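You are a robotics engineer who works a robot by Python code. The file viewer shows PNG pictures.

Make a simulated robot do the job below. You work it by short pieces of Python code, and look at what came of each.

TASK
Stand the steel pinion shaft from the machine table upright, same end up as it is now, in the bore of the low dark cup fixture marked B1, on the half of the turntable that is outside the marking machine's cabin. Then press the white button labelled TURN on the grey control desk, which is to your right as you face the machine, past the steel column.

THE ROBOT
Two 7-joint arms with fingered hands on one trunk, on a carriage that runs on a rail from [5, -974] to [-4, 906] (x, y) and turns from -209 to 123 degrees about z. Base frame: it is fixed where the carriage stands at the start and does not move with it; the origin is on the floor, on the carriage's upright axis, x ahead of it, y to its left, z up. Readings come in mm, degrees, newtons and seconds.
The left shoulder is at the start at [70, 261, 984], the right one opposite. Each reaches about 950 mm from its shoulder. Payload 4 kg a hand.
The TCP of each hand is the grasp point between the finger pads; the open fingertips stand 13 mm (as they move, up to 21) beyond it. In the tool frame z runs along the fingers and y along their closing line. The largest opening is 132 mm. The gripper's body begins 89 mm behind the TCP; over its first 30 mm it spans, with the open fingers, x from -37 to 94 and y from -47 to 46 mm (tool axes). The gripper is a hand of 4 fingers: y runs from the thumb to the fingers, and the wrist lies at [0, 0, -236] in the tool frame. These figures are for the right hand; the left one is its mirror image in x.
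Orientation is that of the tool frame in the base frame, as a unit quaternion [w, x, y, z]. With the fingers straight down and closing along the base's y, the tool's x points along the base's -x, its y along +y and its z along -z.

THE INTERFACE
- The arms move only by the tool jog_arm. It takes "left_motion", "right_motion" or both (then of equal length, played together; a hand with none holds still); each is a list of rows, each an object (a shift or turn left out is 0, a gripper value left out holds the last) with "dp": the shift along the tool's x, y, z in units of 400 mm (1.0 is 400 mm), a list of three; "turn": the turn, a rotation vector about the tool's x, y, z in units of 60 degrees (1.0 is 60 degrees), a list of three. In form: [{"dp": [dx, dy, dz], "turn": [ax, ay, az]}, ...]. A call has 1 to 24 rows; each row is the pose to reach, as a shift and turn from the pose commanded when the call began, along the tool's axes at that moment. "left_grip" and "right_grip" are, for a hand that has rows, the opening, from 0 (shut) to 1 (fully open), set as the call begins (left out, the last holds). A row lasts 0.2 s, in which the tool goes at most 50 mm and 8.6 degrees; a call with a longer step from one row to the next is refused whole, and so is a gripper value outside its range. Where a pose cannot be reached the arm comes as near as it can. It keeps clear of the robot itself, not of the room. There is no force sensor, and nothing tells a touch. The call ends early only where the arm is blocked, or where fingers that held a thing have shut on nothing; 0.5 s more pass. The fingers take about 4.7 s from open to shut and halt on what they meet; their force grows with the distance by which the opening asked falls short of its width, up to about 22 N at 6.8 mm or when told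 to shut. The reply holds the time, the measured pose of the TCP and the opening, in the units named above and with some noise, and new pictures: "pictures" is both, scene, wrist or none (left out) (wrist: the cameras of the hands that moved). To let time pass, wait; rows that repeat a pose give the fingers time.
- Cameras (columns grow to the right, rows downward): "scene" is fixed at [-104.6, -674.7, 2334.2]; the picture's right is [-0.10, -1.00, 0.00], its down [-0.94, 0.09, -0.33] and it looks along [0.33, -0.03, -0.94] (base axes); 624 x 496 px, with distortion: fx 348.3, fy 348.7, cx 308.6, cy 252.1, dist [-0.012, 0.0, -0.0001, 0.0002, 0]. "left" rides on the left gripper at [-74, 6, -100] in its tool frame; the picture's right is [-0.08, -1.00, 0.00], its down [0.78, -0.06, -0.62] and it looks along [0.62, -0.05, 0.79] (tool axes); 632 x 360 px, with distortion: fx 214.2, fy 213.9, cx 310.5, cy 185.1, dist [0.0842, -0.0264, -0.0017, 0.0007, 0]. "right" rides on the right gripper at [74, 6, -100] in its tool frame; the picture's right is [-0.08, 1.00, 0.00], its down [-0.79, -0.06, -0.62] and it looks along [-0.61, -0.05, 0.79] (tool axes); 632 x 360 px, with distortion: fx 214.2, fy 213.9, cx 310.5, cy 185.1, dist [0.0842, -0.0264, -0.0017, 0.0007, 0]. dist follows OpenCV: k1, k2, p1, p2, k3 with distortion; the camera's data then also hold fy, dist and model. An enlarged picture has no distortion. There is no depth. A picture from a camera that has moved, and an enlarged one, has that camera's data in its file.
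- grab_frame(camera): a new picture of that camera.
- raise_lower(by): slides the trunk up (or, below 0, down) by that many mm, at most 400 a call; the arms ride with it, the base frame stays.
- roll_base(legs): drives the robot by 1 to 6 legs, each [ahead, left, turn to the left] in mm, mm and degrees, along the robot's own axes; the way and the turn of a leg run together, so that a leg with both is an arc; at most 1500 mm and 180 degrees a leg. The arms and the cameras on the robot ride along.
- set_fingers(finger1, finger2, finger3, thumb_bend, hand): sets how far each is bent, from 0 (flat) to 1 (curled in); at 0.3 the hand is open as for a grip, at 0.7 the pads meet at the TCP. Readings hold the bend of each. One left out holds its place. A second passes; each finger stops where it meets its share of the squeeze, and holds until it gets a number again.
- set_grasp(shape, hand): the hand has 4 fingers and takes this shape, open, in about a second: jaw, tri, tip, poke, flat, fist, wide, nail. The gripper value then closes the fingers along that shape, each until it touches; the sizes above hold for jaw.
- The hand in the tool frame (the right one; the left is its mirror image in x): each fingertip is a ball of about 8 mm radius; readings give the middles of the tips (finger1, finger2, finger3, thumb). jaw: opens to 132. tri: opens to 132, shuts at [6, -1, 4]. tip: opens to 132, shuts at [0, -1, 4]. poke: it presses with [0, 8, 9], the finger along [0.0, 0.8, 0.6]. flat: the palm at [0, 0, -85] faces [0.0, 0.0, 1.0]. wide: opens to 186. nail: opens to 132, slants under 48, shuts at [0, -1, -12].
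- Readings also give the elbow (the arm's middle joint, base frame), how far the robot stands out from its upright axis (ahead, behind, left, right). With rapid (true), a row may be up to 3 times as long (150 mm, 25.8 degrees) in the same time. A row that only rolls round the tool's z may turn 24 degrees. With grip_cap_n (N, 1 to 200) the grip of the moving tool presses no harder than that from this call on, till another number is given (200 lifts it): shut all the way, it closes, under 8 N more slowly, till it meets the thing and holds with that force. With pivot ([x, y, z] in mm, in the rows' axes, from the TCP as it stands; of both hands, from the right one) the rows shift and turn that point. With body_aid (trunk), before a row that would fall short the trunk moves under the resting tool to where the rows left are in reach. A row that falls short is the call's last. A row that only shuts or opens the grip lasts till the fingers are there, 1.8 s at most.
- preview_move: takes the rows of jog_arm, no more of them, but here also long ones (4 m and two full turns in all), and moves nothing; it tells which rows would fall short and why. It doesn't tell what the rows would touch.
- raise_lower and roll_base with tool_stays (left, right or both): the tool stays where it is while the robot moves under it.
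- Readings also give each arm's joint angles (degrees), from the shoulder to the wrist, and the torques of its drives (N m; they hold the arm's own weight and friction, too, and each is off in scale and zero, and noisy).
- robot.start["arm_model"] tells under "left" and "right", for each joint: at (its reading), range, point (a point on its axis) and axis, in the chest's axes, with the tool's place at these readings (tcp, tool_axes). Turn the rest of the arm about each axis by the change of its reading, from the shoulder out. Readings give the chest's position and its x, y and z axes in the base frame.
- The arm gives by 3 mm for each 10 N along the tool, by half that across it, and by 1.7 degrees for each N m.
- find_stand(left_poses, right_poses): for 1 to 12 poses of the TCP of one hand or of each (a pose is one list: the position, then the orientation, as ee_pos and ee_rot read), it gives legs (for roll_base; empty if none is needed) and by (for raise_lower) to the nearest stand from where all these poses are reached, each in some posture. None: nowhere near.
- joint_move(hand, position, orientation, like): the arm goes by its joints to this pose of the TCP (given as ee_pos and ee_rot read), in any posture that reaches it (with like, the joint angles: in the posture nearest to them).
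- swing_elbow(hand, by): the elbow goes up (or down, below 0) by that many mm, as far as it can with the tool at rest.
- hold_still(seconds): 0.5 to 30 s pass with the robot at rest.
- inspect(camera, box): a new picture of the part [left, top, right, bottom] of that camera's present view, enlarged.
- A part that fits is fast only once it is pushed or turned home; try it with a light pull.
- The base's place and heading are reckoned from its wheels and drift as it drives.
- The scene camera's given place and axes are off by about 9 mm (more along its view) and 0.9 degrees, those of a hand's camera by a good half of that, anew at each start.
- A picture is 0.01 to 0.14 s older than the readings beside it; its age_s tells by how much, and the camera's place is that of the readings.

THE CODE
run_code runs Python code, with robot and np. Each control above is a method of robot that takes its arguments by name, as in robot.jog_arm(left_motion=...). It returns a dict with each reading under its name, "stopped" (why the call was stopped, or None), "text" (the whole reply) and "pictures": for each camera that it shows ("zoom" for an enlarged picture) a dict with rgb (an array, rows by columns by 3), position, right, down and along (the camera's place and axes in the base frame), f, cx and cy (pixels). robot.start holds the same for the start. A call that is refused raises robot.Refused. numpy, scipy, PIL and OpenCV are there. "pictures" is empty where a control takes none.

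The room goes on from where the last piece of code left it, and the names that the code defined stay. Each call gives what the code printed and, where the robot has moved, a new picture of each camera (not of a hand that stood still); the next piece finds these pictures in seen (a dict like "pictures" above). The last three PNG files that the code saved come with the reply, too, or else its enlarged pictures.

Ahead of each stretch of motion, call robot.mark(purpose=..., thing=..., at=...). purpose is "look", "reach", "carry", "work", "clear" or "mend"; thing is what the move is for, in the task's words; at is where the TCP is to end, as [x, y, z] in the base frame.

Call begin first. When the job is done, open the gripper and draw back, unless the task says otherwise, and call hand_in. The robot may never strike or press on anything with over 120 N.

Request:
begin()

```text
The code runs in /workdir/runs/start0.
time: 0.0
left_ee_pos: [591.7, 123.4, 1180.7]
left_ee_rot: [0.0, 0.0, 1.0, 0.0]
left_width: 131.6
left_shape: jaw
left_bend: [0.3, 0.3, 0.3, 0.3]
left_fingertips: [[-22.5, 74.5, 5.4], [-0.1, 73.9, 4.2], [22.9, 74.1, 4.5], [0.5, -75.4, 4.2]]
left_joint angles: [139.3, 2.3, -141.0, 29.0, -28.6, 115.2, -72.6]
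left_joint torques: [26.08, 3.35, 4.27, -5.94, 0.9, -0.06, -0.13]
left_elbow: [334.6, 255.9, 1249.1]
right_ee_pos: [429.8, -283.4, 1179.8]
right_ee_rot: [0.0, 0.001, 1.0, 0.001]
right_width: 132.1
right_shape: jaw
right_bend: [0.3, 0.3, 0.3, 0.3]
right_fingertips: [[22.9, 74.3, 4.8], [0.3, 73.3, 3.7], [-23.0, 73.6, 5.0], [0.4, -75.1, 4.4]]
right_joint angles: [-13.0, 146.7, 37.2, 78.6, -36.2, 107.5, 114.0]
right_joint torques: [12.14, 6.87, 4.93, -5.78, 0.8, 0.08, 0.02]
right_elbow: [165.6, -449.3, 1293.4]
trunk travel left (down, up): [-462.0, 478.0]
robot x, y, heading: [2.9, 0.7, 0.2]
stands out: [691.0, 219.0, 1117.0, 1184.0]
chest position: [-0.2, -0.4, 983.3]
chest axes: [[1.0, 0.0, 0.0], [0.0, 1.0, 0.0], [0.0, 0.0, 1.0]]
at 0 s; pictures: scene, right, left
```

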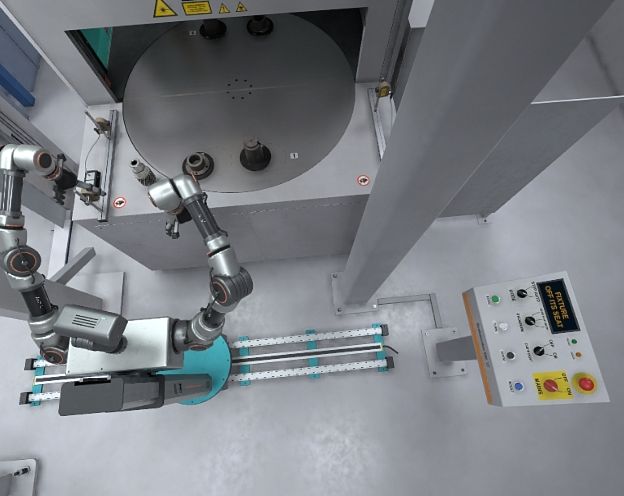

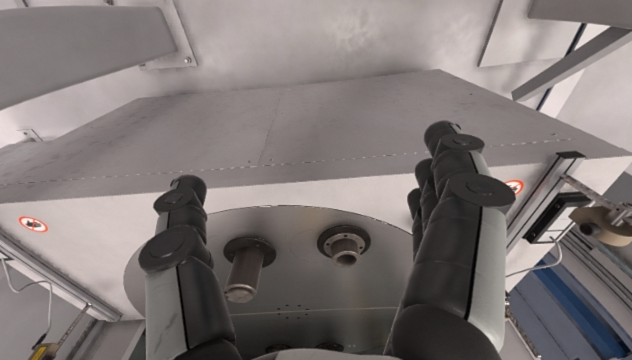

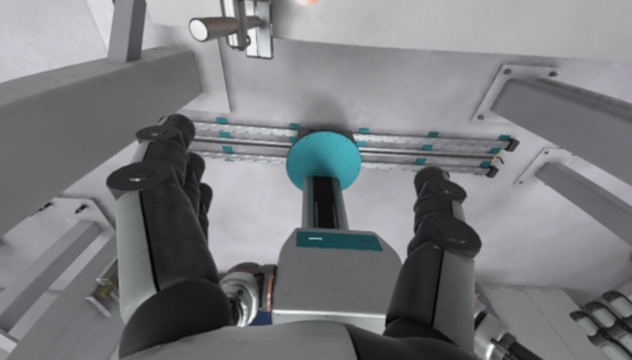

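```python
from PIL import Image
import cv2, json
print(robot.start.keys())
print(robot.start['arm_model'])
for k,v in robot.start['pictures'].items():
    print(k,{a:b for a,b in v.items() if a!='rgb'})
def zoom(cam,box,name):
    r=robot.inspect(camera=cam,box=box)
    p=r['pictures']['zoom']
    Image.fromarray(p['rgb']).save(name)
    print(name,p['rgb'].shape,{a:b for a,b in p.items() if a!='rgb'})
    return p
z1=zoom('scene',[110,125,230,220],'a.png')
z2=zoom('scene',[460,265,624,415],'b.png')
z3=zoom('scene',[150,0,320,200],'c.png')
```

```text
dict_keys(['stopped', 'text', 'time', 'left_ee_pos', 'left_ee_rot', 'left_width', 'left_shape', 'left_bend', 'left_fingertips', 'left_joint angles', 'left_joint torques', 'left_elbow', 'right_ee_pos', 'right_ee_rot', 'right_width', 'right_shape', 'right_bend', 'right_fingertips', 'right_joint angles', 'right_joint torques', 'right_elbow', 'trunk travel left (down, up)', 'robot x, y, heading', 'stands out', 'chest position', 'chest axes', 'pictures', 'arm_model'])
{'left': {'at': [139.29, 2.28, -141.04, 28.97, -28.61, 115.16, -72.6], 'range': [[-66.0, 170.0], [-23.0, 147.0], [-147.0, 147.0], [2.0, 144.0], [-164.0, 164.0], [-115.0, 115.0], [-172.0, 172.0]], 'point': [[70.0, 187.9, 0.0], [70.0, 261.0, 0.0], [142.8, 265.5, 84.7], [331.8, 256.1, 266.9], [416.4, 245.5, 336.9], [591.1, 123.1, 432.7], [591.1, 123.0, 377.7]], 'axis': [[0.0, -1.0, 0.0], [-0.7581, 0.0, 0.6522], [-0.6517, -0.0397, -0.7575], [0.4565, 0.777, -0.4335], [-0.8635, 0.2695, -0.4263], [0.2982, 0.9545, -0.0004], [-0.001, 0.0008, 1.0]], 'slides': [False, False, False, False, False, False, False], 'tcp': [591.3, 122.9, 196.3], 'tool_axes': [[-1.0, -0.001, -0.001], [-0.001, 1.0, -0.0008], [0.001, -0.0008, -1.0]]}, 'right': {'at': [-13.02, 146.68, 37.18, 78.63, -36.18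, 107.5, 113.99], 'range': [[-66.0, 170.0], [-23.0, 147.0], [-147.0, 147.0], [2.0, 144.0], [-164.0, 164.0], [-115.0, 115.0], [-172.0, 172.0]], 'point': [[70.0, -187.9, 0.0], [70.0, -261.0, 0.0], [91.1, -322.5, 91.0], [166.8, -449.9, 307.8], [259.5, -429.0, 363.8], [429.0, -283.0, 431.6], [429.1, -282.9, 376.6]], 'axis': [[0.0, -1.0, 0.0], [-0.9743, 0.0, 0.2253], [0.1883, -0.5494, 0.8141], [-0.4902, 0.6657, 0.5626], [0.8715, 0.3867, 0.3016], [-0.4056, 0.9141, -0.0002], [0.0009, 0.0002, -1.0]], 'slides': [False, False, False, False, False, False, False], 'tcp': [429.3, -282.9, 195.2], 'tool_axes': [[-1.0, 0.0012, -0.0009], [0.0012, 1.0, 0.0002], [0.0009, 0.0002, -1.0]]}}
scene {'position': array([-104.6, -674.7, 2334.2]), 'right': array([-0.0963, -0.9954,  0.    ]), 'down': array([-0.9406,  0.091 , -0.327 ]), 'along': array([ 0.3255, -0.0315, -0.945 ]), 'f': 348.3, 'cx': 308.6, 'cy': 252.1, 'fy': 348.7, 'dist': array([-0.012 ,  0.    , -0.0001,  0.0002,  0.    ]), 'model': 'radial', 'age_s': 0.021}
right {'position': array([ 355.6, -276.6, 1280. ]), 'right': array([ 7.830e-02,  9.969e-01, -7.000e-04]), 'down': array([ 0.7846, -0.0612,  0.617 ]), 'along': array([ 0.6151, -0.0489, -0.787 ]), 'f': 214.2, 'cx': 310.5, 'cy': 185.1, 'fy': 213.9, 'dist': array([ 0.0842, -0.0264, -0.0017,  0.0007,  0.    ]), 'model': 'radial', 'age_s': 0.034}
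left {'position': array([ 664.4,  129.1, 1281.2]), 'right': array([ 0.0777, -0.997 ,  0.0017]), 'down': array([-0.7853, -0.0602,  0.6163]), 'along': array([-0.6143, -0.0492, -0.7875]), 'f': 214.2, 'cx': 310.5, 'cy': 185.1, 'fy': 213.9, 'dist': array([ 0.0842, -0.0264, -0.0017,  0.0007,  0.    ]), 'model': 'radial', 'age_s': 0.022}
a.png (497, 624, 3) {'position': array([-104.6, -674.7, 2334.2]), 'right': array([-0.0963, -0.9954,  0.    ]), 'down': array([-0.9406,  0.091 , -0.327 ]), 'along': array([ 0.3255, -0.0315, -0.945 ]), 'f': 1794.1, 'cx': 1029.2, 'cy': 659.9, 'age_s': 0.021}
b.png (497, 624, 3) {'position': array([-104.6, -674.7, 2334.2]), 'right': array([-0.0963, -0.9954,  0.    ]), 'down': array([-0.9406,  0.091 , -0.327 ]), 'along': array([ 0.3255, -0.0315, -0.945 ]), 'f': 1138.5, 'cx': -428.5, 'cy': -42.3, 'age_s': 0.021}
c.png (497, 624, 3) {'position': array([-104.6, -674.7, 2334.2]), 'right': array([-0.0963, -0.9954,  0.    ]), 'down': array([-0.9406,  0.091 , -0.327 ]), 'along': array([ 0.3255, -0.0315, -0.945 ]), 'f': 856.2, 'cx': 494.6, 'cy': 624.5, 'age_s': 0.021}
at 0 s; pictures: a.png, b.png, c.png
```

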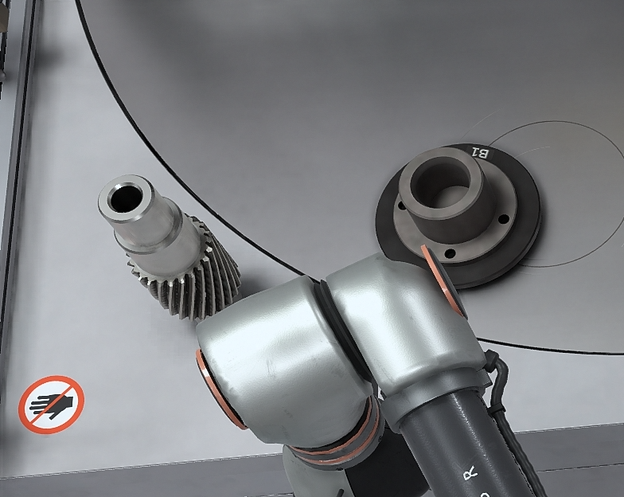

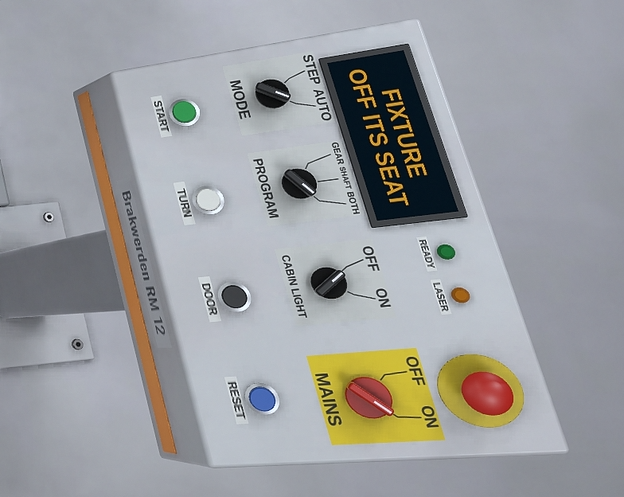

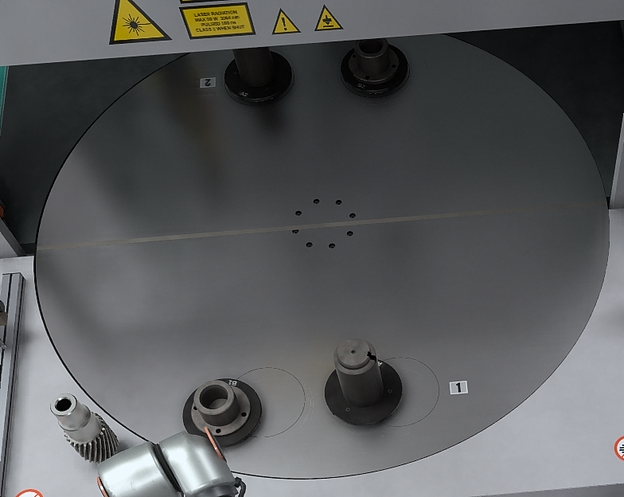

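```python
z1=zoom('scene',[175,120,305,200],'a.png')
z2=zoom('scene',[145,0,290,50],'b.png')
z3=zoom('right',[200,195,400,320],'c.png')
```

```text
a.png (497, 624, 3) {'position': array([-104.6, -674.7, 2334.2]), 'right': array([-0.0963, -0.9954,  0.    ]), 'down': array([-0.9406,  0.091 , -0.327 ]), 'along': array([ 0.3255, -0.0315, -0.945 ]), 'f': 1665.4, 'cx': 641.2, 'cy': 689.2, 'age_s': 0.021}
b.png (497, 624, 3) {'position': array([-104.6, -674.7, 2334.2]), 'right': array([-0.0963, -0.9954,  0.    ]), 'down': array([-0.9406,  0.091 , -0.327 ]), 'along': array([ 0.3255, -0.0315, -0.945 ]), 'f': 1484.1, 'cx': 703.7, 'cy': 1091.8, 'age_s': 0.021}
c.png (357, 632, 3) {'position': array([ 355.6, -276.6, 1280. ]), 'right': array([ 7.830e-02,  9.969e-01, -7.000e-04]), 'down': array([ 0.7846, -0.0612,  0.617 ]), 'along': array([ 0.6151, -0.0489, -0.787 ]), 'f': 627.9, 'cx': 345.5, 'cy': -28.9, 'age_s': 0.034}
at 0 s; pictures: a.png, b.png, c.png
```

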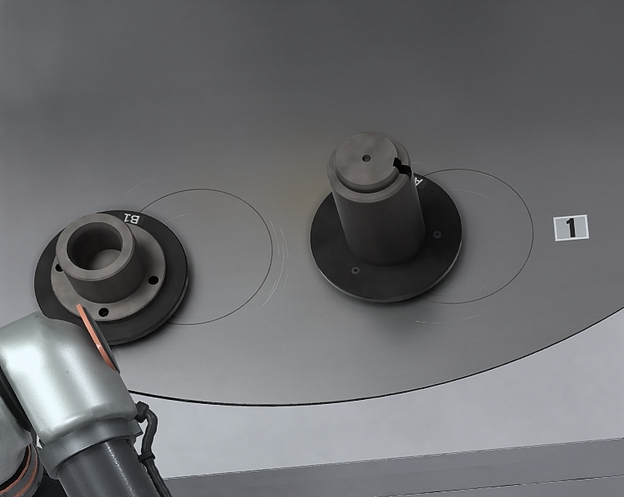

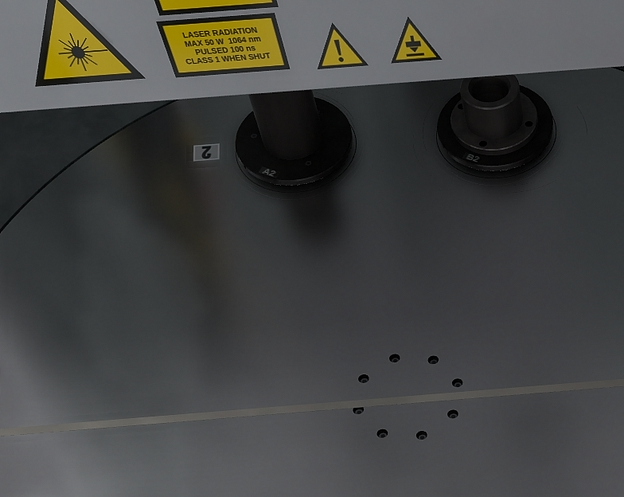

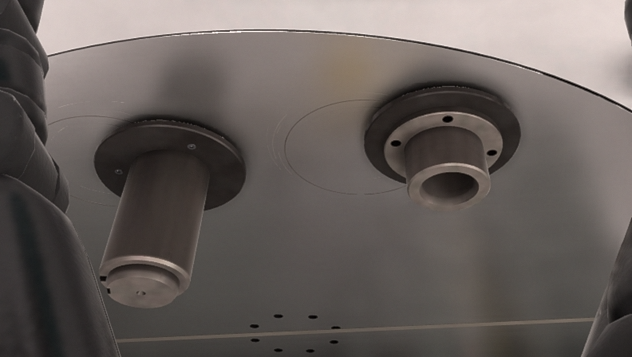

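```python
from scipy.spatial.transform import Rotation as Rot
from scipy.optimize import least_squares
np.set_printoptions(precision=2,suppress=True)
def zoom(cam,box,name=None):
    r=robot.inspect(camera=cam,box=box)
    p=r['pictures']['zoom']
    if name: Image.fromarray(p['rgb']).save(name)
    return p
def ray(p,u,v):
    if 'dist' in p:
        K=np.array([[p['f'],0,p['cx']],[0,p['fy'],p['cy']],[0,0,1]])
        x,y=cv2.undistortPoints(np.array([[[u,v]]],float),K,np.array(p['dist']))[0,0]
    else:
        x,y=(u-p['cx'])/p['f'],(v-p['cy'])/p['f']
    d=x*p['right']+y*p['down']+p['along']
    return np.array(p['position'],float),d/np.linalg.norm(d)
def atz(p,u,v,z):
    o,d=ray(p,u,v); return o+d*(z-o[2])/d[2]
def tri(rs):
    A=np.zeros((3,3));b=np.zeros(3)
    for o,d in rs:
        M=np.eye(3)-np.outer(d,d);A+=M;b+=M@o
    X=np.linalg.solve(A,b)
    return X,[np.linalg.norm(np.cross(X-o,d)) for o,d in rs]
print('B1 top',tri([ray(z1,95,246),ray(z3,448,186)]))
print('A1 top',tri([ray(z1,366.5,158),ray(z3,141,293)]))
print('hole',tri([ray(z1,152,280),ray(z3,395,143)]),tri([ray(z1,104,312),ray(z3,447.5,119)]))
print('screw',tri([ray(z1,355,270),ray(z3,191,147)]),tri([ray(z1,437,234),ray(z3,118,172)]))
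zs_fix=z1; zr_fix=z3; zs_in=z2
zs_sh=zoom('scene',[105,140,185,204],'a.png')
zs_l=zoom('scene',[0,80,200,300],'b.png')
zr_r=zoom('right',[400,100,632,330],'c.png')
print(robot.inspect(camera='scene',box=[105,140,185,204]).keys())
```

```text
B1 top (array([ 889.37, -226.64,  934.  ]), [np.float64(6.046459566828892), np.float64(6.046459566828814)])
A1 top (array([ 907.92, -507.44, 1013.79]), [np.float64(5.804703569995766), np.float64(5.804703569995714)])
hole (array([ 872.31, -272.76,  894.6 ]), [np.float64(4.989017488145054), np.float64(4.989017488145047)]) (array([ 841.4 , -223.06,  892.56]), [np.float64(6.354329774805814), np.float64(6.354329774805856)])
screw (array([ 868.89, -476.3 ,  889.43]), [np.float64(4.407962137249958), np.float64(4.407962137249786)]) (array([ 902.36, -561.14,  891.11]), [np.float64(4.500536623355371), np.float64(4.500536623354916)])
dict_keys(['stopped', 'text', '7.70 times; it has an f, cx and cy of its own', 'pictures'])
at 0 s; pictures: a.png, b.png, c.png
```

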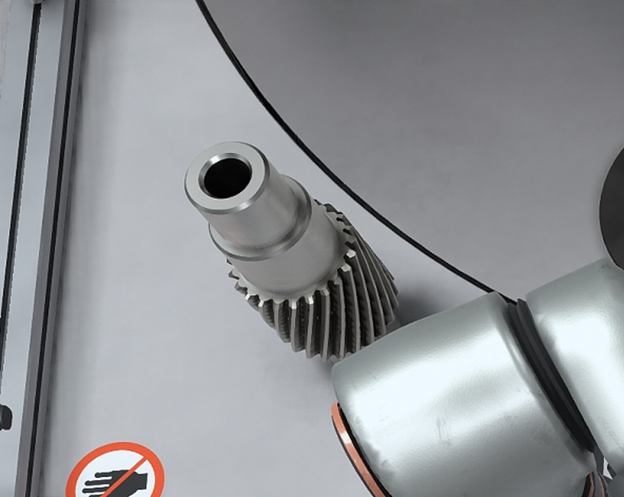

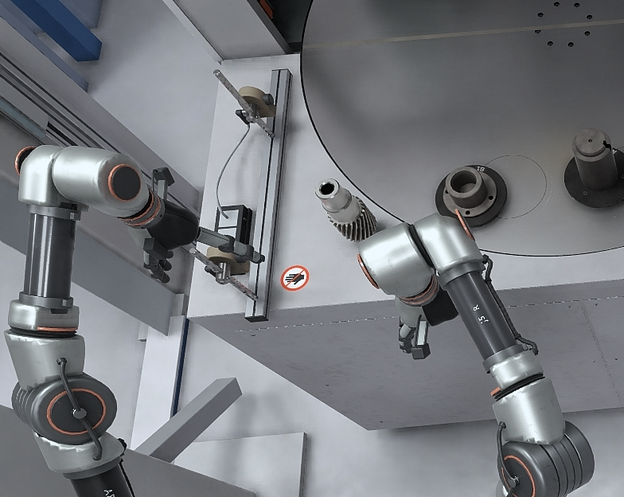

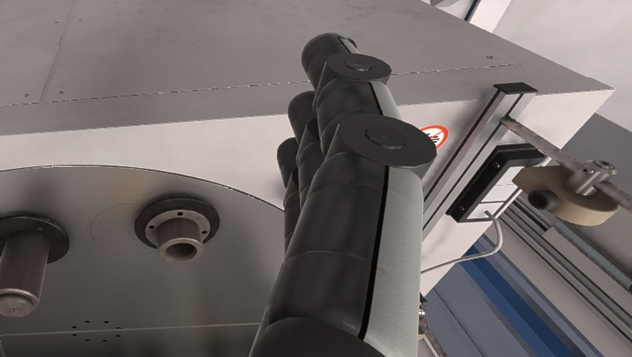

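```python
S=robot.start['pictures']['scene'];L0=robot.start['pictures']['left'];R0=robot.start['pictures']['right']
for n,(u,v) in dict(colplate1=(331,273),colplate2=(335,316),colplate3=(378,310),col1=(337,290),col2=(345,305),col3=(366,303),deskplate1=(424,330),deskplate2=(431,378),deskplate3=(468,374),deskleg=(437,343),deskleg2=(440,361),lplate=(124,272),lplate2=(120,315),mach=(153,270),base=(197,369)).items():
    print(n,atz(S,u,v,0))
for n,(u,v) in dict(lcol=(203,88),lcol2=(188,46),lplate=(231,113),colpl=(503,64),colpl2=(474,118),desk=(545,148),desk2=(513,184)).items():
    print('L',n,atz(L0,u,v,0))
for n,(u,v) in dict(colpl=(196,66),col=(177,52),lplate=(478,67),mach=(438,69)).items():
    print('R',n,atz(R0,u,v,0))
for z in (1000,1040,1080,1120): print('shaft top',atz(zs_sh,226,178,z))
for z in (880,920,960): print('gear bottom',atz(zs_sh,332,295,z))
for z in (900,1000,1100): print('TURN',atz(S,502,326,z))
print('table edge',atz(S,72,219,875),atz(S,368,195,875))
a=zoom('scene',[35,150,125,222],'a.png')
b=zoom('left',[170,0,340,96],'b.png')
c=zoom('scene',[0,0,200,160],'c.png')
```

```text
colplate1 [ 531.64 -892.65    0.  ]
colplate2 [ 233.92 -884.42    0.  ]
colplate3 [  245.74 -1176.54     0.  ]
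col1 [ 408.14 -919.38    0.  ]
col2 [ 300.64 -960.42    0.  ]
col3 [  300.38 -1103.4      0.  ]
deskplate1 [   85.69 -1457.6      0.  ]
deskplate2 [ -212.36 -1441.51     0.  ]
deskplate3 [ -212.25 -1680.87     0.  ]
deskleg [   -4.66 -1525.29     0.  ]
deskleg2 [ -116.92 -1520.5      0.  ]
lplate [677.3  544.24   0.  ]
lplate2 [377.6  548.64   0.  ]
mach [672.48 342.34   0.  ]
base [-15.63  31.07   0.  ]
L lcol [292.65 688.45   0.  ]
L lcol2 [478.67 712.85   0.  ]
L lplate [169.24 560.4    0.  ]
L colpl [ 514.13 -861.31    0.  ]
L colpl2 [ 238.86 -873.29    0.  ]
L desk [   74.77 -1413.93     0.  ]
L desk2 [ -216.14 -1406.02     0.  ]
R colpl [ 533.55 -883.25    0.  ]
R col [ 470.32 -949.97    0.  ]
R lplate [659.21 556.09   0.  ]
R mach [647.14 360.34  -0.  ]
shaft top [ 849.44   17.31 1000.  ]
shaft top [ 820.84   -3.44 1040.  ]
shaft top [ 792.24  -24.19 1080.  ]
shaft top [ 763.64  -44.93 1120.  ]
gear bottom [843.84   8.51 880.  ]
gear bottom [817.75 -10.28 920.  ]
gear bottom [791.66 -29.07 960.  ]
TURN [   -3.36 -1476.26   900.  ]
TURN [  -10.42 -1420.37  1000.  ]
TURN [  -17.48 -1364.48  1100.  ]
table edge [663.65 347.53 875.  ] [  653.59 -1028.69   875.  ]
at 0 s; pictures: a.png, b.png, c.png
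```

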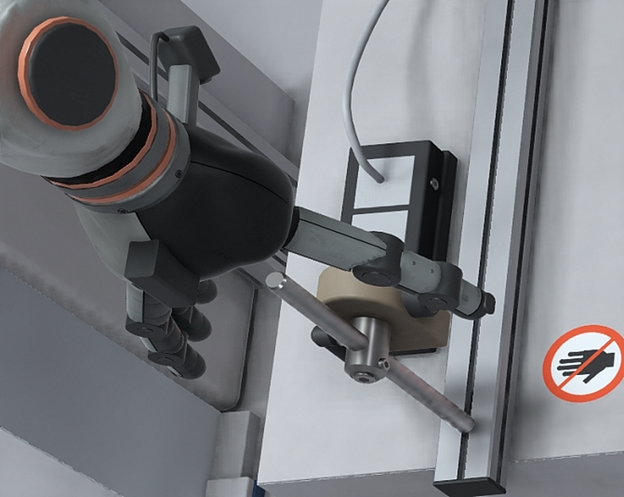

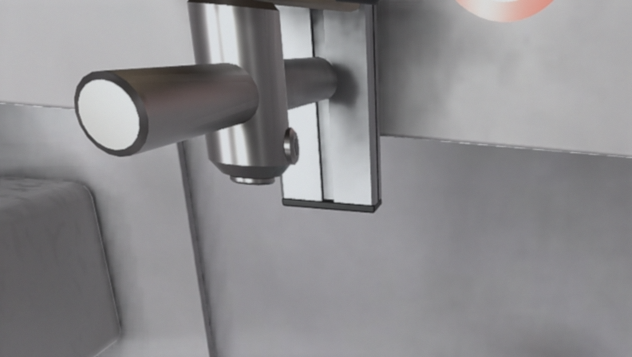

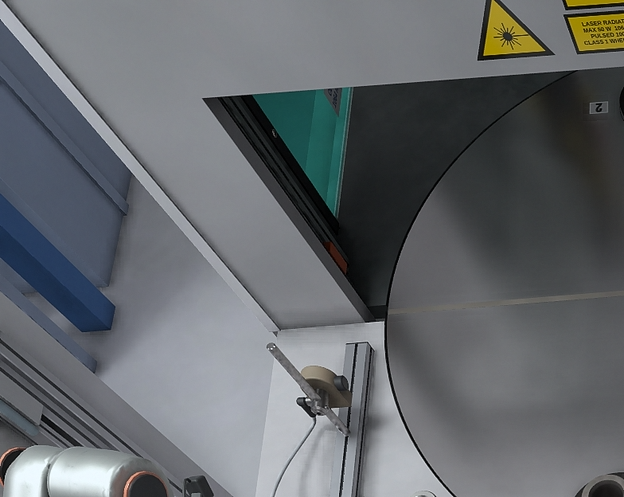

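```python
def proj(p,X):
    X=np.atleast_2d(np.array(X,float))-p['position']
    x=X@p['right']/(X@p['along']);y=X@p['down']/(X@p['along'])
    if 'dist' in p:
        k1,k2,p1,p2,k3=p['dist'];r2=x*x+y*y;s=1+k1*r2+k2*r2*r2
        x,y=x*s+2*p1*x*y+p2*(r2+2*x*x),y*s+p1*(r2+2*y*y)+2*p2*x*y
    return np.c_[p['cx']+p['f']*x,p['cy']+p.get('fy',p['f'])*y]
print('rod',tri([ray(a,274,280),ray(b,108,112)]))
print('cam in a',proj(a,[664.4,129.1,1281.2]),'thumb',proj(a,[591.2,48,1176.5]))
AM=robot.start['arm_model']
def fk(h,q):
    m=AM[h];T=np.eye(4);pts=[];axs=[]
    for i in range(7):
        p=np.array(m['point'][i]);ax=np.array(m['axis'][i]);ax=ax/np.linalg.norm(ax)
        pts.append(T[:3,:3]@p+T[:3,3]);axs.append(T[:3,:3]@ax)
        R=Rot.from_rotvec(ax*np.radians(q[i]-m['at'][i])).as_matrix()
        E=np.eye(4);E[:3,:3]=R;E[:3,3]=p-R@p;T=T@E
    return T[:3,:3]@np.array(m['tcp'])+T[:3,3],T[:3,:3]@np.array(m['tool_axes']).T,np.array(pts),np.array(axs)
def q2R(q): return Rot.from_quat([q[1],q[2],q[3],q[0]]).as_matrix()
def R2q(R):
    q=Rot.from_matrix(R).as_quat();return [float(q[3]),float(q[0]),float(q[1]),float(q[2])]
def rows_for(p0,R0_,poses):
    return [dict(dp=(R0_.T@(np.array(p)-p0)/400).tolist(),turn=(np.degrees(Rot.from_matrix(R0_.T@R).as_rotvec())/60).tolist()) for p,R in poses]
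Rdown=np.diag([-1.,1,-1])
Rside=np.array([[0,0,-1.],[0,1,0],[1,0,0]]).T
print(np.linalg.det(Rside))
p0=np.array(robot.start['left_ee_pos'])
for roll in (-250,-350):
    o=np.array([0,-roll,0])
    r=robot.preview_move(left_motion=rows_for(p0,Rdown,[(np.array(p)+o,Rside) for p in ([690,-20,1030],[800,-20,1020],[800,-20,1110],[889,-227,1110],[889,-227,1030])]))
    print(r['text'])
# desk rectangle
zd=zoom('scene',[460,265,624,415])
cs=[(112,72),(417,20),(568,451),(211,465)]
ds=[ray(zd,*c)[1] for c in cs]
s=np.linalg.solve(np.c_[ds[1],-ds[2],ds[3]],ds[0])
P=np.array([ds[0],ds[1]*s[0],ds[2]*s[1],ds[3]*s[2]])
for zf in (900,950,1000,1050):
    Q=S['position']+P*(zf-S['position'][2])/P[0,2]
    n=np.cross(Q[1]-Q[0],Q[3]-Q[0]);n/=np.linalg.norm(n)
    print(zf,Q.round(0).tolist(),Q.mean(0),n)
```

```text
rod (array([ 653.21,  184.48, 1127.79]), [np.float64(6.588569620223566), np.float64(6.588569620223492)])
cam in a [[180.57 106.97]] thumb [[442.15 317.04]]
1.0
every row is in reach
left fingertips at the last pose, as now bent (base frame): [[894.0, 97.0, 1053.0], [894.0, 97.0, 1030.0], [894.0, 97.0, 1007.0], [893.0, -53.0, 1030.0]]
every row is in reach
left fingertips at the last pose, as now bent (base frame): [[894.0, 197.0, 1053.0], [894.0, 197.0, 1030.0], [894.0, 197.0, 1007.0], [893.0, 47.0, 1030.0]]
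900 [[167.0, -1401.0, 900.0], [165.0, -1695.0, 1051.0], [-300.0, -1690.0, 1057.0], [-298.0, -1395.0, 905.0]] [  -66.44 -1545.08   978.39] [-0.02 -0.46 -0.89]
950 [[158.0, -1375.0, 950.0], [156.0, -1659.0, 1096.0], [-293.0, -1654.0, 1101.0], [-291.0, -1370.0, 955.0]] [  -67.77 -1514.74  1025.66] [-0.02 -0.46 -0.89]
1000 [[148.0, -1350.0, 1000.0], [146.0, -1624.0, 1141.0], [-287.0, -1619.0, 1146.0], [-285.0, -1345.0, 1005.0]] [  -69.1  -1484.4   1072.92] [-0.02 -0.46 -0.89]
1050 [[139.0, -1325.0, 1050.0], [137.0, -1588.0, 1186.0], [-280.0, -1583.0, 1190.0], [-278.0, -1320.0, 1055.0]] [  -70.43 -1454.05  1120.19] [-0.02 -0.46 -0.89]
at 0 s; pictures: scene, 017_zoom.png
```

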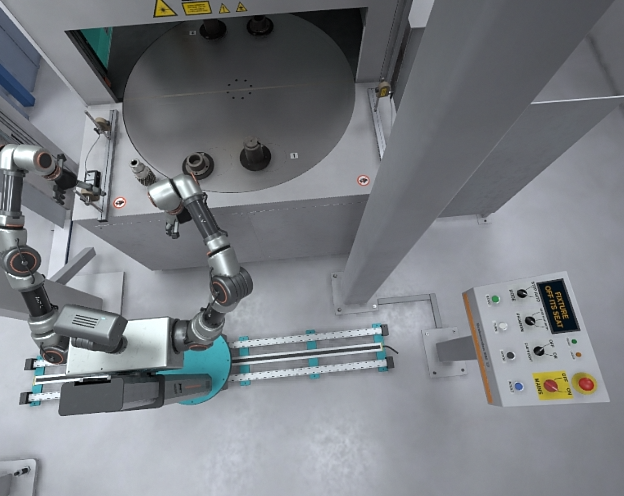

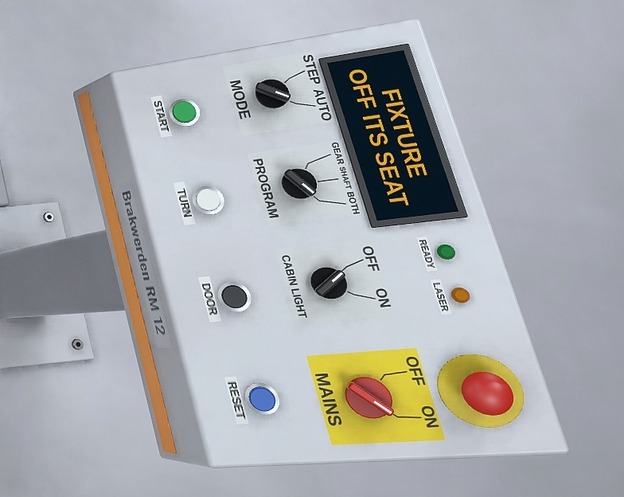

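```python
def zat(cam,P,X,k=6,name=None):
    u,v=proj(P,X)[0];H,W=P['rgb'].shape[:2];w,h=W/k/2,H/k/2
    u=min(max(u,w),W-w);v=min(max(v,h),H-h)
    return zoom(cam,[int(round(u-w)),int(round(v-h)),int(round(u+w)),int(round(v+h))],name)
Z={}
Z['r0_cup']=zat('right',R0,[889,-227,905],6,'a.png')
Z['r0_A']=zat('right',R0,[908,-507,950],4)
Z['r0_c']=zoom('right',[242,282,347,342],'b.png')
Z['r0_st']=zoom('right',[0,195,105,255])
Z['s0_cup']=zat('scene',S,[889,-227,905],6,'c.png')
Z['s0_sh']=zs_sh
Z['l0_rod']=b;Z['s0_rod']=a
```

```text
at 0 s; pictures: a.png, b.png, c.png
```

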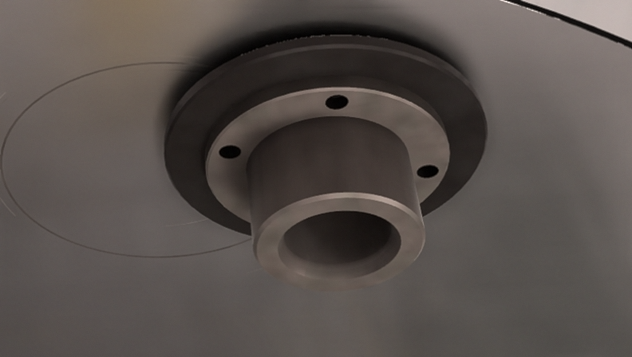

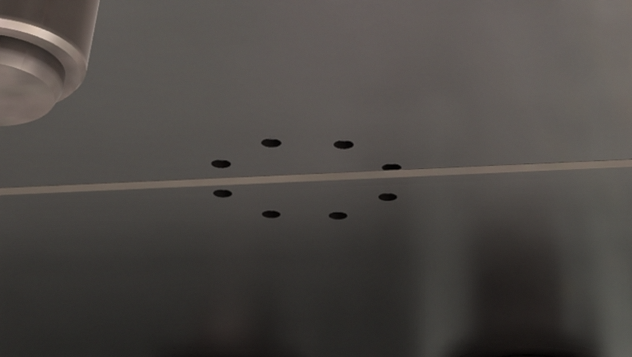

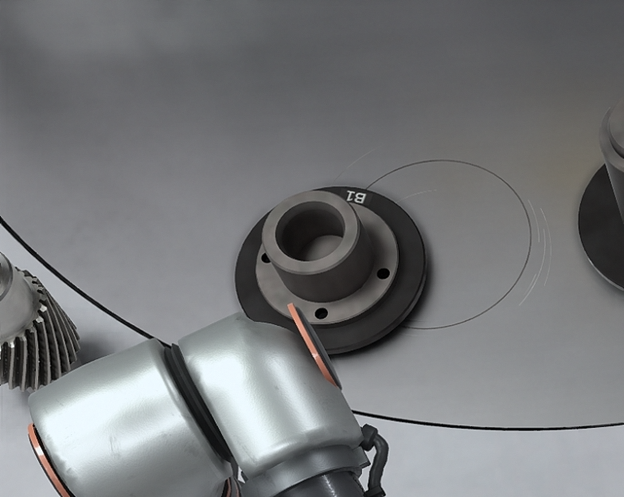

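```python
robot.mark(purpose='reach',thing='steel pinion shaft',at=[592,-127,1181])
st=robot.roll_base(legs=[[0,-250,0]])
print(st['text'])
```

```text
time: 2.2
left_ee_pos: [592.1, -127.7, 1181.1]
left_ee_rot: [0.0, 0.0, 1.0, 0.0]
left_width: 131.6
left_shape: jaw
left_bend: [0.3, 0.3, 0.3, 0.3]
left_fingertips: [[-22.5, 74.5, 5.4], [-0.1, 73.9, 4.2], [22.9, 74.1, 4.5], [0.5, -75.4, 4.2]]
left_joint angles: [139.3, 2.3, -141.0, 29.0, -28.6, 115.2, -72.6]
left_joint torques: [26.48, 3.74, 3.15, -6.02, 0.74, 0.06, -0.13]
left_elbow: [333.3, 8.0, 1250.8]
right_ee_pos: [430.9, -532.1, 1179.7]
right_ee_rot: [0.0, 0.001, 1.0, 0.001]
right_width: 132.1
right_shape: jaw
right_bend: [0.3, 0.3, 0.3, 0.3]
right_fingertips: [[22.9, 74.3, 4.8], [0.3, 73.3, 3.7], [-23.0, 73.6, 5.0], [0.4, -75.1, 4.4]]
right_joint angles: [-13.0, 146.7, 37.2, 78.6, -36.2, 107.5, 114.0]
right_joint torques: [12.28, 6.94, 5.05, -5.69, 0.84, 0.07, 0.0]
right_elbow: [163.8, -698.9, 1289.5]
trunk travel left (down, up): [-462.0, 478.0]
robot x, y, heading: [-0.3, -246.9, -0.2]
stands out: [691.0, 219.0, 1365.0, 936.0]
chest position: [1.0, -248.6, 984.2]
chest axes: [[1.0, -0.0003, 0.0], [0.0003, 1.0, 0.0008], [0.0, -0.0008, 1.0]]
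at 2 s; pictures: scene, right, left
```

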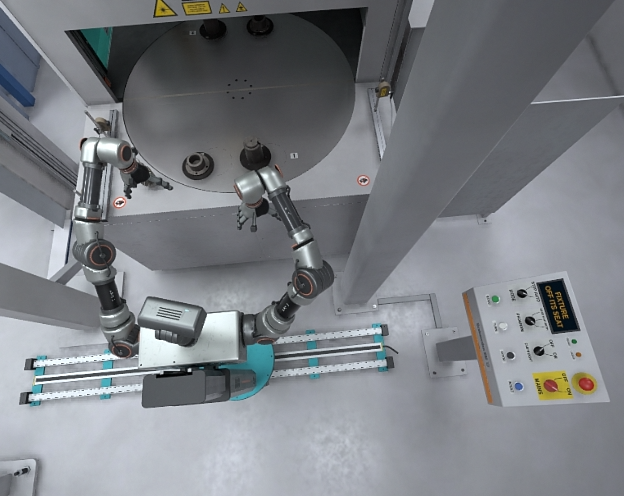

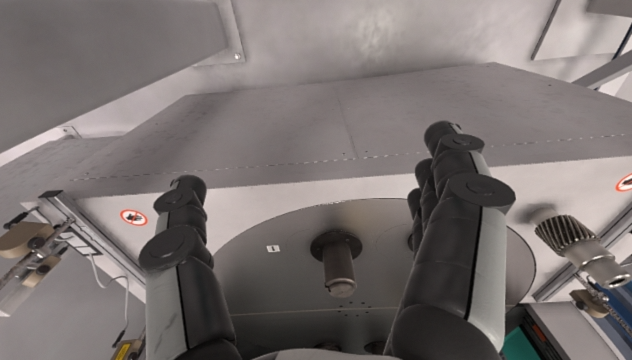

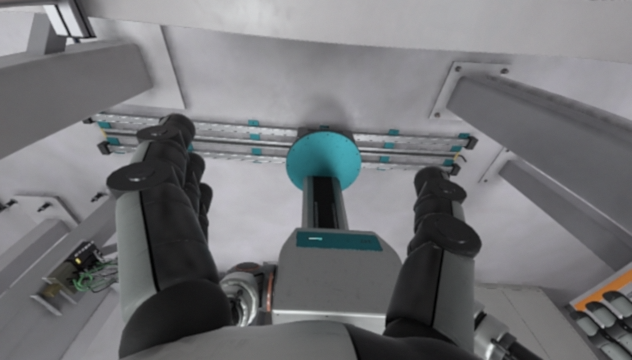

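```python
R1=seen['right'];L1=seen['left']
Z['r1_sh']=zoom('right',[510,200,632,300],'a.png')
Z['r1_c']=zoom('right',[290,270,395,330],'b.png')
Z['s1_cup']=zat('scene',S,[889,-227,905],6,'c.png')
Z['r1_A']=zat('right',R1,[908,-507,950],4)
Z['r1_st']=zoom('right',[80,187,185,247])
print({a:b for a,b in Z['r1_sh'].items() if a!='rgb'})
```

```text
{'position': array([ 354.8, -526.3, 1279.4]), 'right': array([0.08, 1.  , 0.  ]), 'down': array([ 0.78, -0.06,  0.62]), 'along': array([ 0.62, -0.05, -0.79]), 'f': 802.4, 'cx': -553.7, 'cy': -54.3, 'age_s': 0.018}
at 2 s; pictures: a.png, b.png, c.png
```

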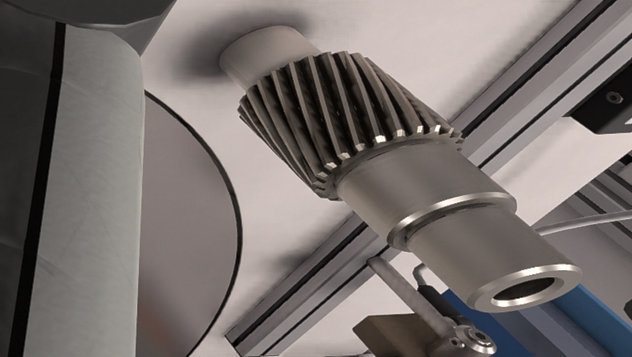

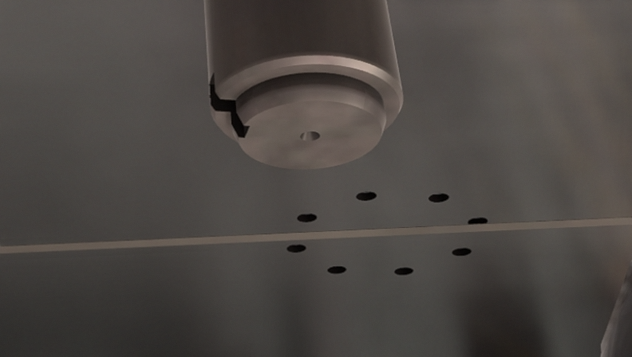

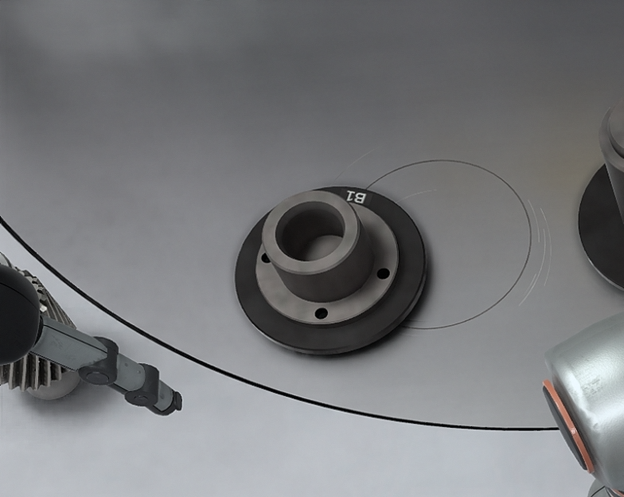

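```python
Z['s_in']=zs_in;Z['s_fix']=zs_fix;Z['r0_fix']=zr_fix
def blob(p,u,v,r=14):
    g=p['rgb'].astype(float).mean(2);u0,v0=int(round(u)),int(round(v))
    w=g[v0-r:v0+r+1,u0-r:u0+r+1];th=(np.median(w)+w.min())/2
    n,lab=cv2.connectedComponents((w<th).astype(np.uint8));m=lab==lab[r,r]
    if lab[r,r]==0: return (u,v)
    yy,xx=np.nonzero(m);return (xx.mean()+u0-r,yy.mean()+v0-r)
obs=[]
hs=[(382,433),(422,435),(453,414),(457,383),(433,360),(394,358),(363,379)]
h0=[(344,145),(271,143),(221,164),(222,193),(271,214),(338,215),(388,197)]
h1=[(439,198),(366,196),(307,218),(296,248),(337,270),(404,271),(462,252)]
for i in range(7):
    obs+= [('h%d'%i,'s_in',blob(Z['s_in'],*hs[i],9),2.0),('h%d'%i,'r0_c',blob(Z['r0_c'],*h0[i]),1.),('h%d'%i,'r1_c',blob(Z['r1_c'],*h1[i]),1.)]
obs+=[('A','s_fix',(366.5,158),1),('A','r0_fix',(141,293),1),('A','r1_c',(310,135.5),1),
 ('c1','s1_cup',blob(Z['s1_cup'],383.5,273.5,10),.7),('c2','s1_cup',blob(Z['s1_cup'],321,313.5,9),.7),('c1','r0_cup',blob(Z['r0_cup'],230,152),.7),('c2','r0_cup',blob(Z['r0_cup'],337,102,12),.7),
 ('top','s0_sh',(225,178),1.5),('top','r1_sh',(525,288),2),('rod','s0_rod',(274,280),1),('rod','l0_rod',(108,112),2)]
def camname(k): return {'s':'scene','r':'right','l':'left'}[k[0]]
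def corr(p,e,d=None):
    C=np.c_[p['right'],p['down'],p['along']];U,_,Vt=np.linalg.svd(C);C=U@Vt
    pos=p['position']+C@e[:3];C=C@Rot.from_rotvec(np.radians(e[3:])).as_matrix()
    if d is not None: pos=pos+d[:3];C=Rot.from_rotvec(np.radians(d[3:])).as_matrix()@C
    q=dict(p);q.update(position=pos,right=C[:,0],down=C[:,1],along=C[:,2]);return q
def BA(obs,extra=None,verbose=True):
    names=sorted({o[0] for o in obs});views=sorted({o[1] for o in obs if o[1][0]!='s'})
    X0=[tri([ray(Z[o[1]],*o[2]) for o in obs if o[0]==n])[0] for n in names]
    def unp(x):
        E=dict(scene=x[:6],right=x[6:12],left=x[12:18]);D={v:x[18+6*i:24+6*i] for i,v in enumerate(views)}
        return E,D,dict(zip(names,x[18+6*len(views):].reshape(-1,3)))
    def f(x):
        E,D,X=unp(x);C={k:corr(Z[k],E[camname(k)],D.get(k)) for k in {o[1] for o in obs}}
        r=[(proj(C[k],X[n])[0]-uv)/s for n,k,uv,s in obs]
        r+=[E['scene']/[6,6,10,.55,.55,.55],E['right']/[3,3,4,.3,.3,.3],E['left']/[3,3,4,.3,.3,.3]]
        r+=[D[v]/[.7,.7,.7,.08,.08,.08] for v in views]
        r+=[np.array([X['h%d'%i][2]-X['h0'][2] for i in range(1,7)]+[X['c1'][2]-X['c2'][2]])/.3]
        if extra: r+=extra(E,D,X,C)
        return np.concatenate(r)
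    s=least_squares(f,np.r_[np.zeros(18+6*len(views)),np.ravel(X0)])
    E,D,X=unp(s.x);sd=unp(np.sqrt(np.diag(np.linalg.inv(s.jac.T@s.jac))))
    if verbose:
        print('cost',s.cost,E)
        for n in names: print(n,X[n],sd[2][n])
        print([(o[0],o[1],s.fun[2*i:2*i+2].round(1).tolist()) for i,o in enumerate(obs) if abs(s.fun[2*i:2*i+2]).max()>1.5])
    return E,D,X
E,D,X=BA(obs)
def cam(k): return corr(Z[k],E[camname(k)],D.get(k))
def circ(c,r,ax=(0,0,1),n=90):
    ax=np.array(ax,float);ax/=np.linalg.norm(ax);e1=np.cross(ax,[0,1,0.01]);e1/=np.linalg.norm(e1);e2=np.cross(ax,e1)
    t=np.linspace(0,2*np.pi,n,endpoint=False)[:,None];return np.array(c)+r*(np.cos(t)*e1+np.sin(t)*e2)
def overlay(p,curves,name,k=2):
    im=cv2.resize(p['rgb'],None,fx=k,fy=k,interpolation=cv2.INTER_CUBIC)
    cols=[(255,0,0),(0,255,0),(0,200,255),(255,255,0),(255,0,255)]
    for i,c in enumerate(curves):
        for u,v in proj(p,c):
            if abs(u)<5000 and abs(v)<5000: cv2.circle(im,(int(round((u+.5)*k-.5)),int(round((v+.5)*k-.5))),1,cols[i%5],-1)
    Image.fromarray(im).save(name)
T=X['top'];zt=X['h0'][2]
prof=[(0,22.5),(-36,27.5),(-75,39),(-145,39),(zt-T[2],23)]
for k,n in (('r1_sh','a.png'),('s0_sh','b.png')):
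    overlay(cam(k),[circ(T+[0,0,h],r) for h,r in prof],n)
```

```text
cost 2.8019418990827316 {'scene': array([-4.29, -0.86,  6.15, -0.09, -0.37, -0.34]), 'right': array([-1.15, -0.01, -0.95, -0.14,  0.08,  0.28]), 'left': array([-0.11,  0.06, -0.02, -0.  , -0.  , -0.  ])}
A [ 888.65 -496.68 1027.28] [4.99 3.17 4.55]
c1 [ 848.51 -269.06  918.42] [5.27 3.09 5.28]
c2 [ 816.86 -221.25  918.43] [5.14 3.12 5.28]
h0 [1266.06 -396.04  892.54] [7.36 4.28 6.51]
h1 [1259.02 -443.56  892.56] [7.31 4.26 6.5 ]
h2 [1287.55 -482.04  892.55] [7.49 4.37 6.51]
h3 [1334.66 -489.15  892.54] [7.79 4.51 6.52]
h4 [1373.07 -460.64  892.53] [8.03 4.61 6.53]
h5 [1380.08 -413.25  892.51] [8.08 4.62 6.53]
h6 [1351.49 -374.66  892.54] [7.91 4.55 6.52]
rod [ 650.2   192.92 1123.66] [3.14 5.18 8.77]
top [ 796.03   -2.39 1066.54] [4.96 3.5  5.19]
[]
at 2 s; pictures: a.png, b.png
```

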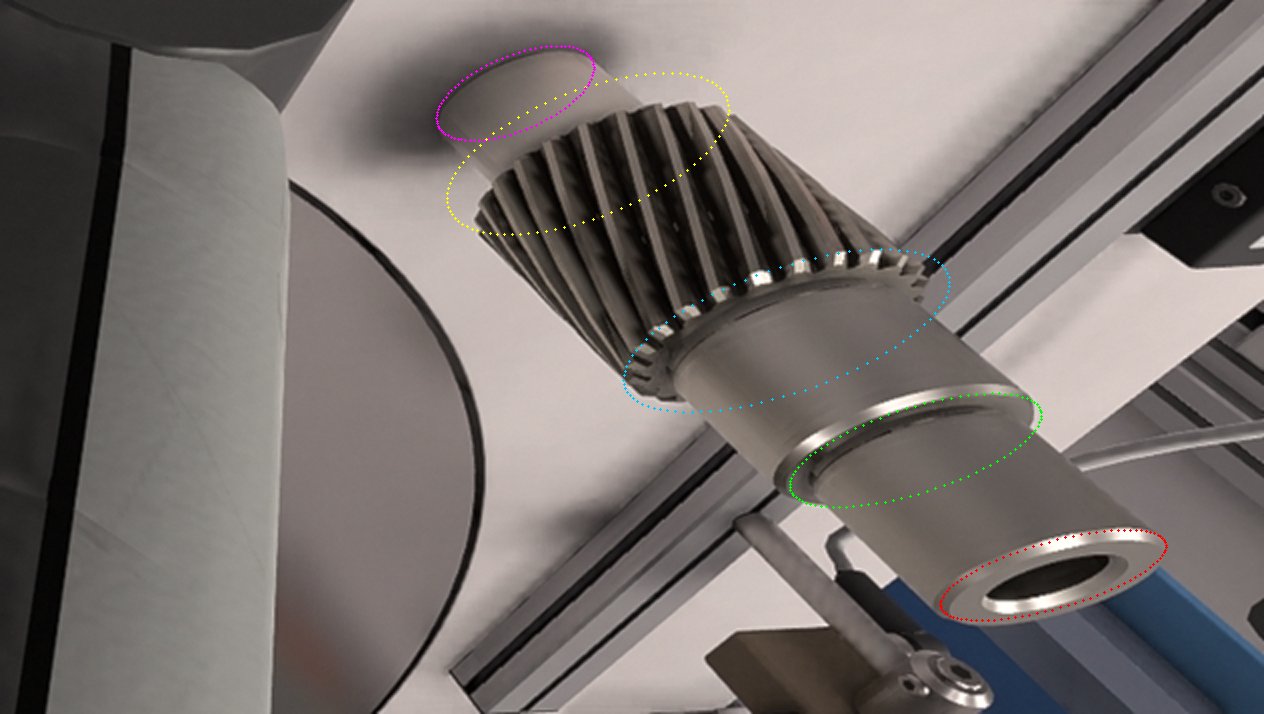

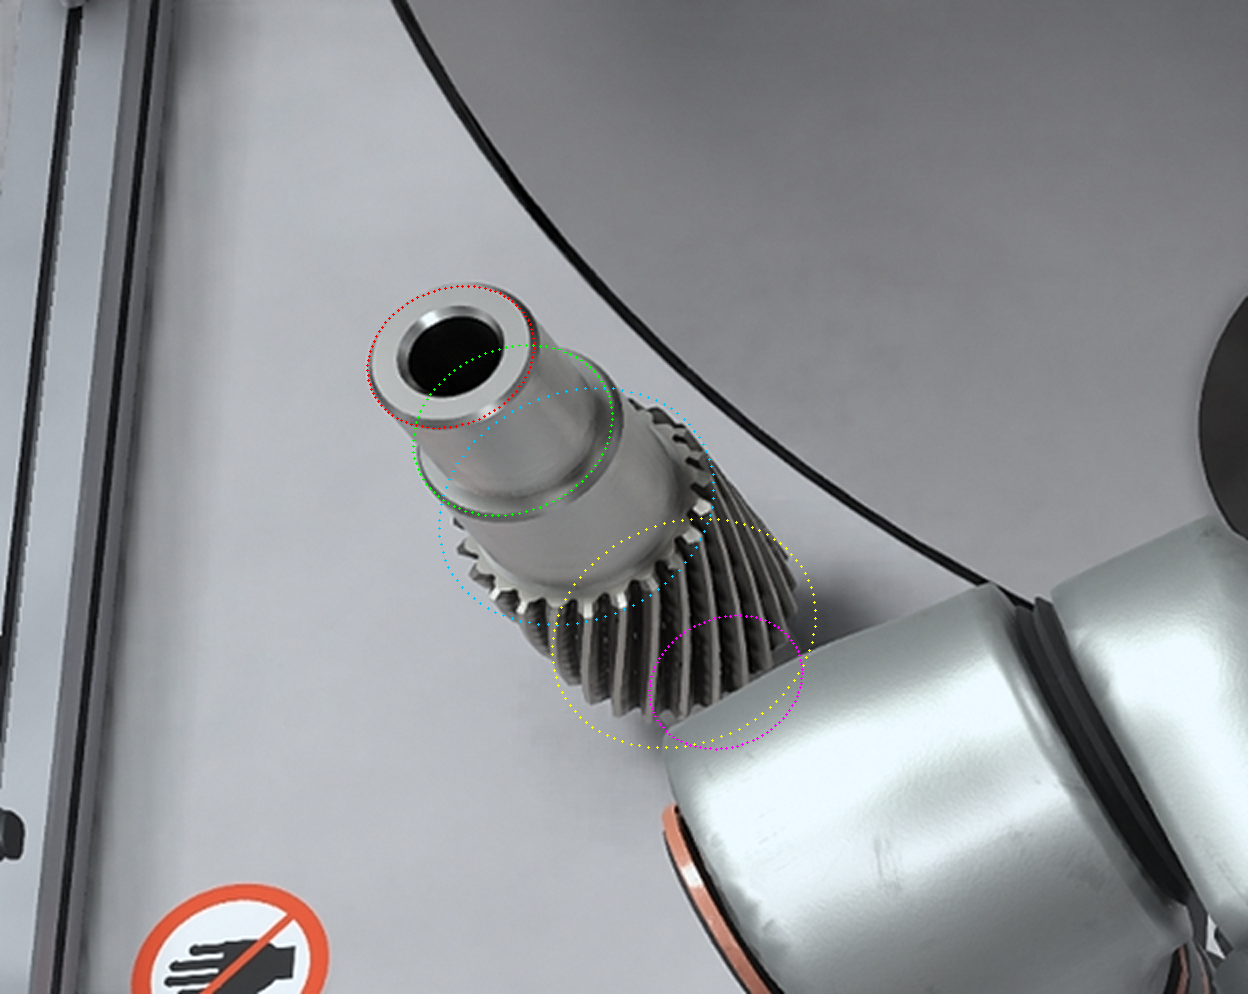

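```python
Z['s1_hand']=zoom('scene',[85,130,185,210],'a.png')
Cc=tri([ray(cam('s1_cup'),310.5,231),ray(cam('r0_cup'),339.5,245)]);print(Cc)
C=Cc[0]
for k,n in (('r0_cup','b.png'),('s1_cup','c.png')):
    overlay(cam(k),[circ(C,25),circ(C,37.5),circ(C-[0,0,35],25),circ([C[0],C[1],918.4],55),circ([C[0],C[1],905],75)],n)
```

```text
(array([ 864.74, -224.4 ,  958.12]), [np.float64(0.21709661445588116), np.float64(0.21709661445589415)])
at 2 s; pictures: a.png, b.png, c.png
```

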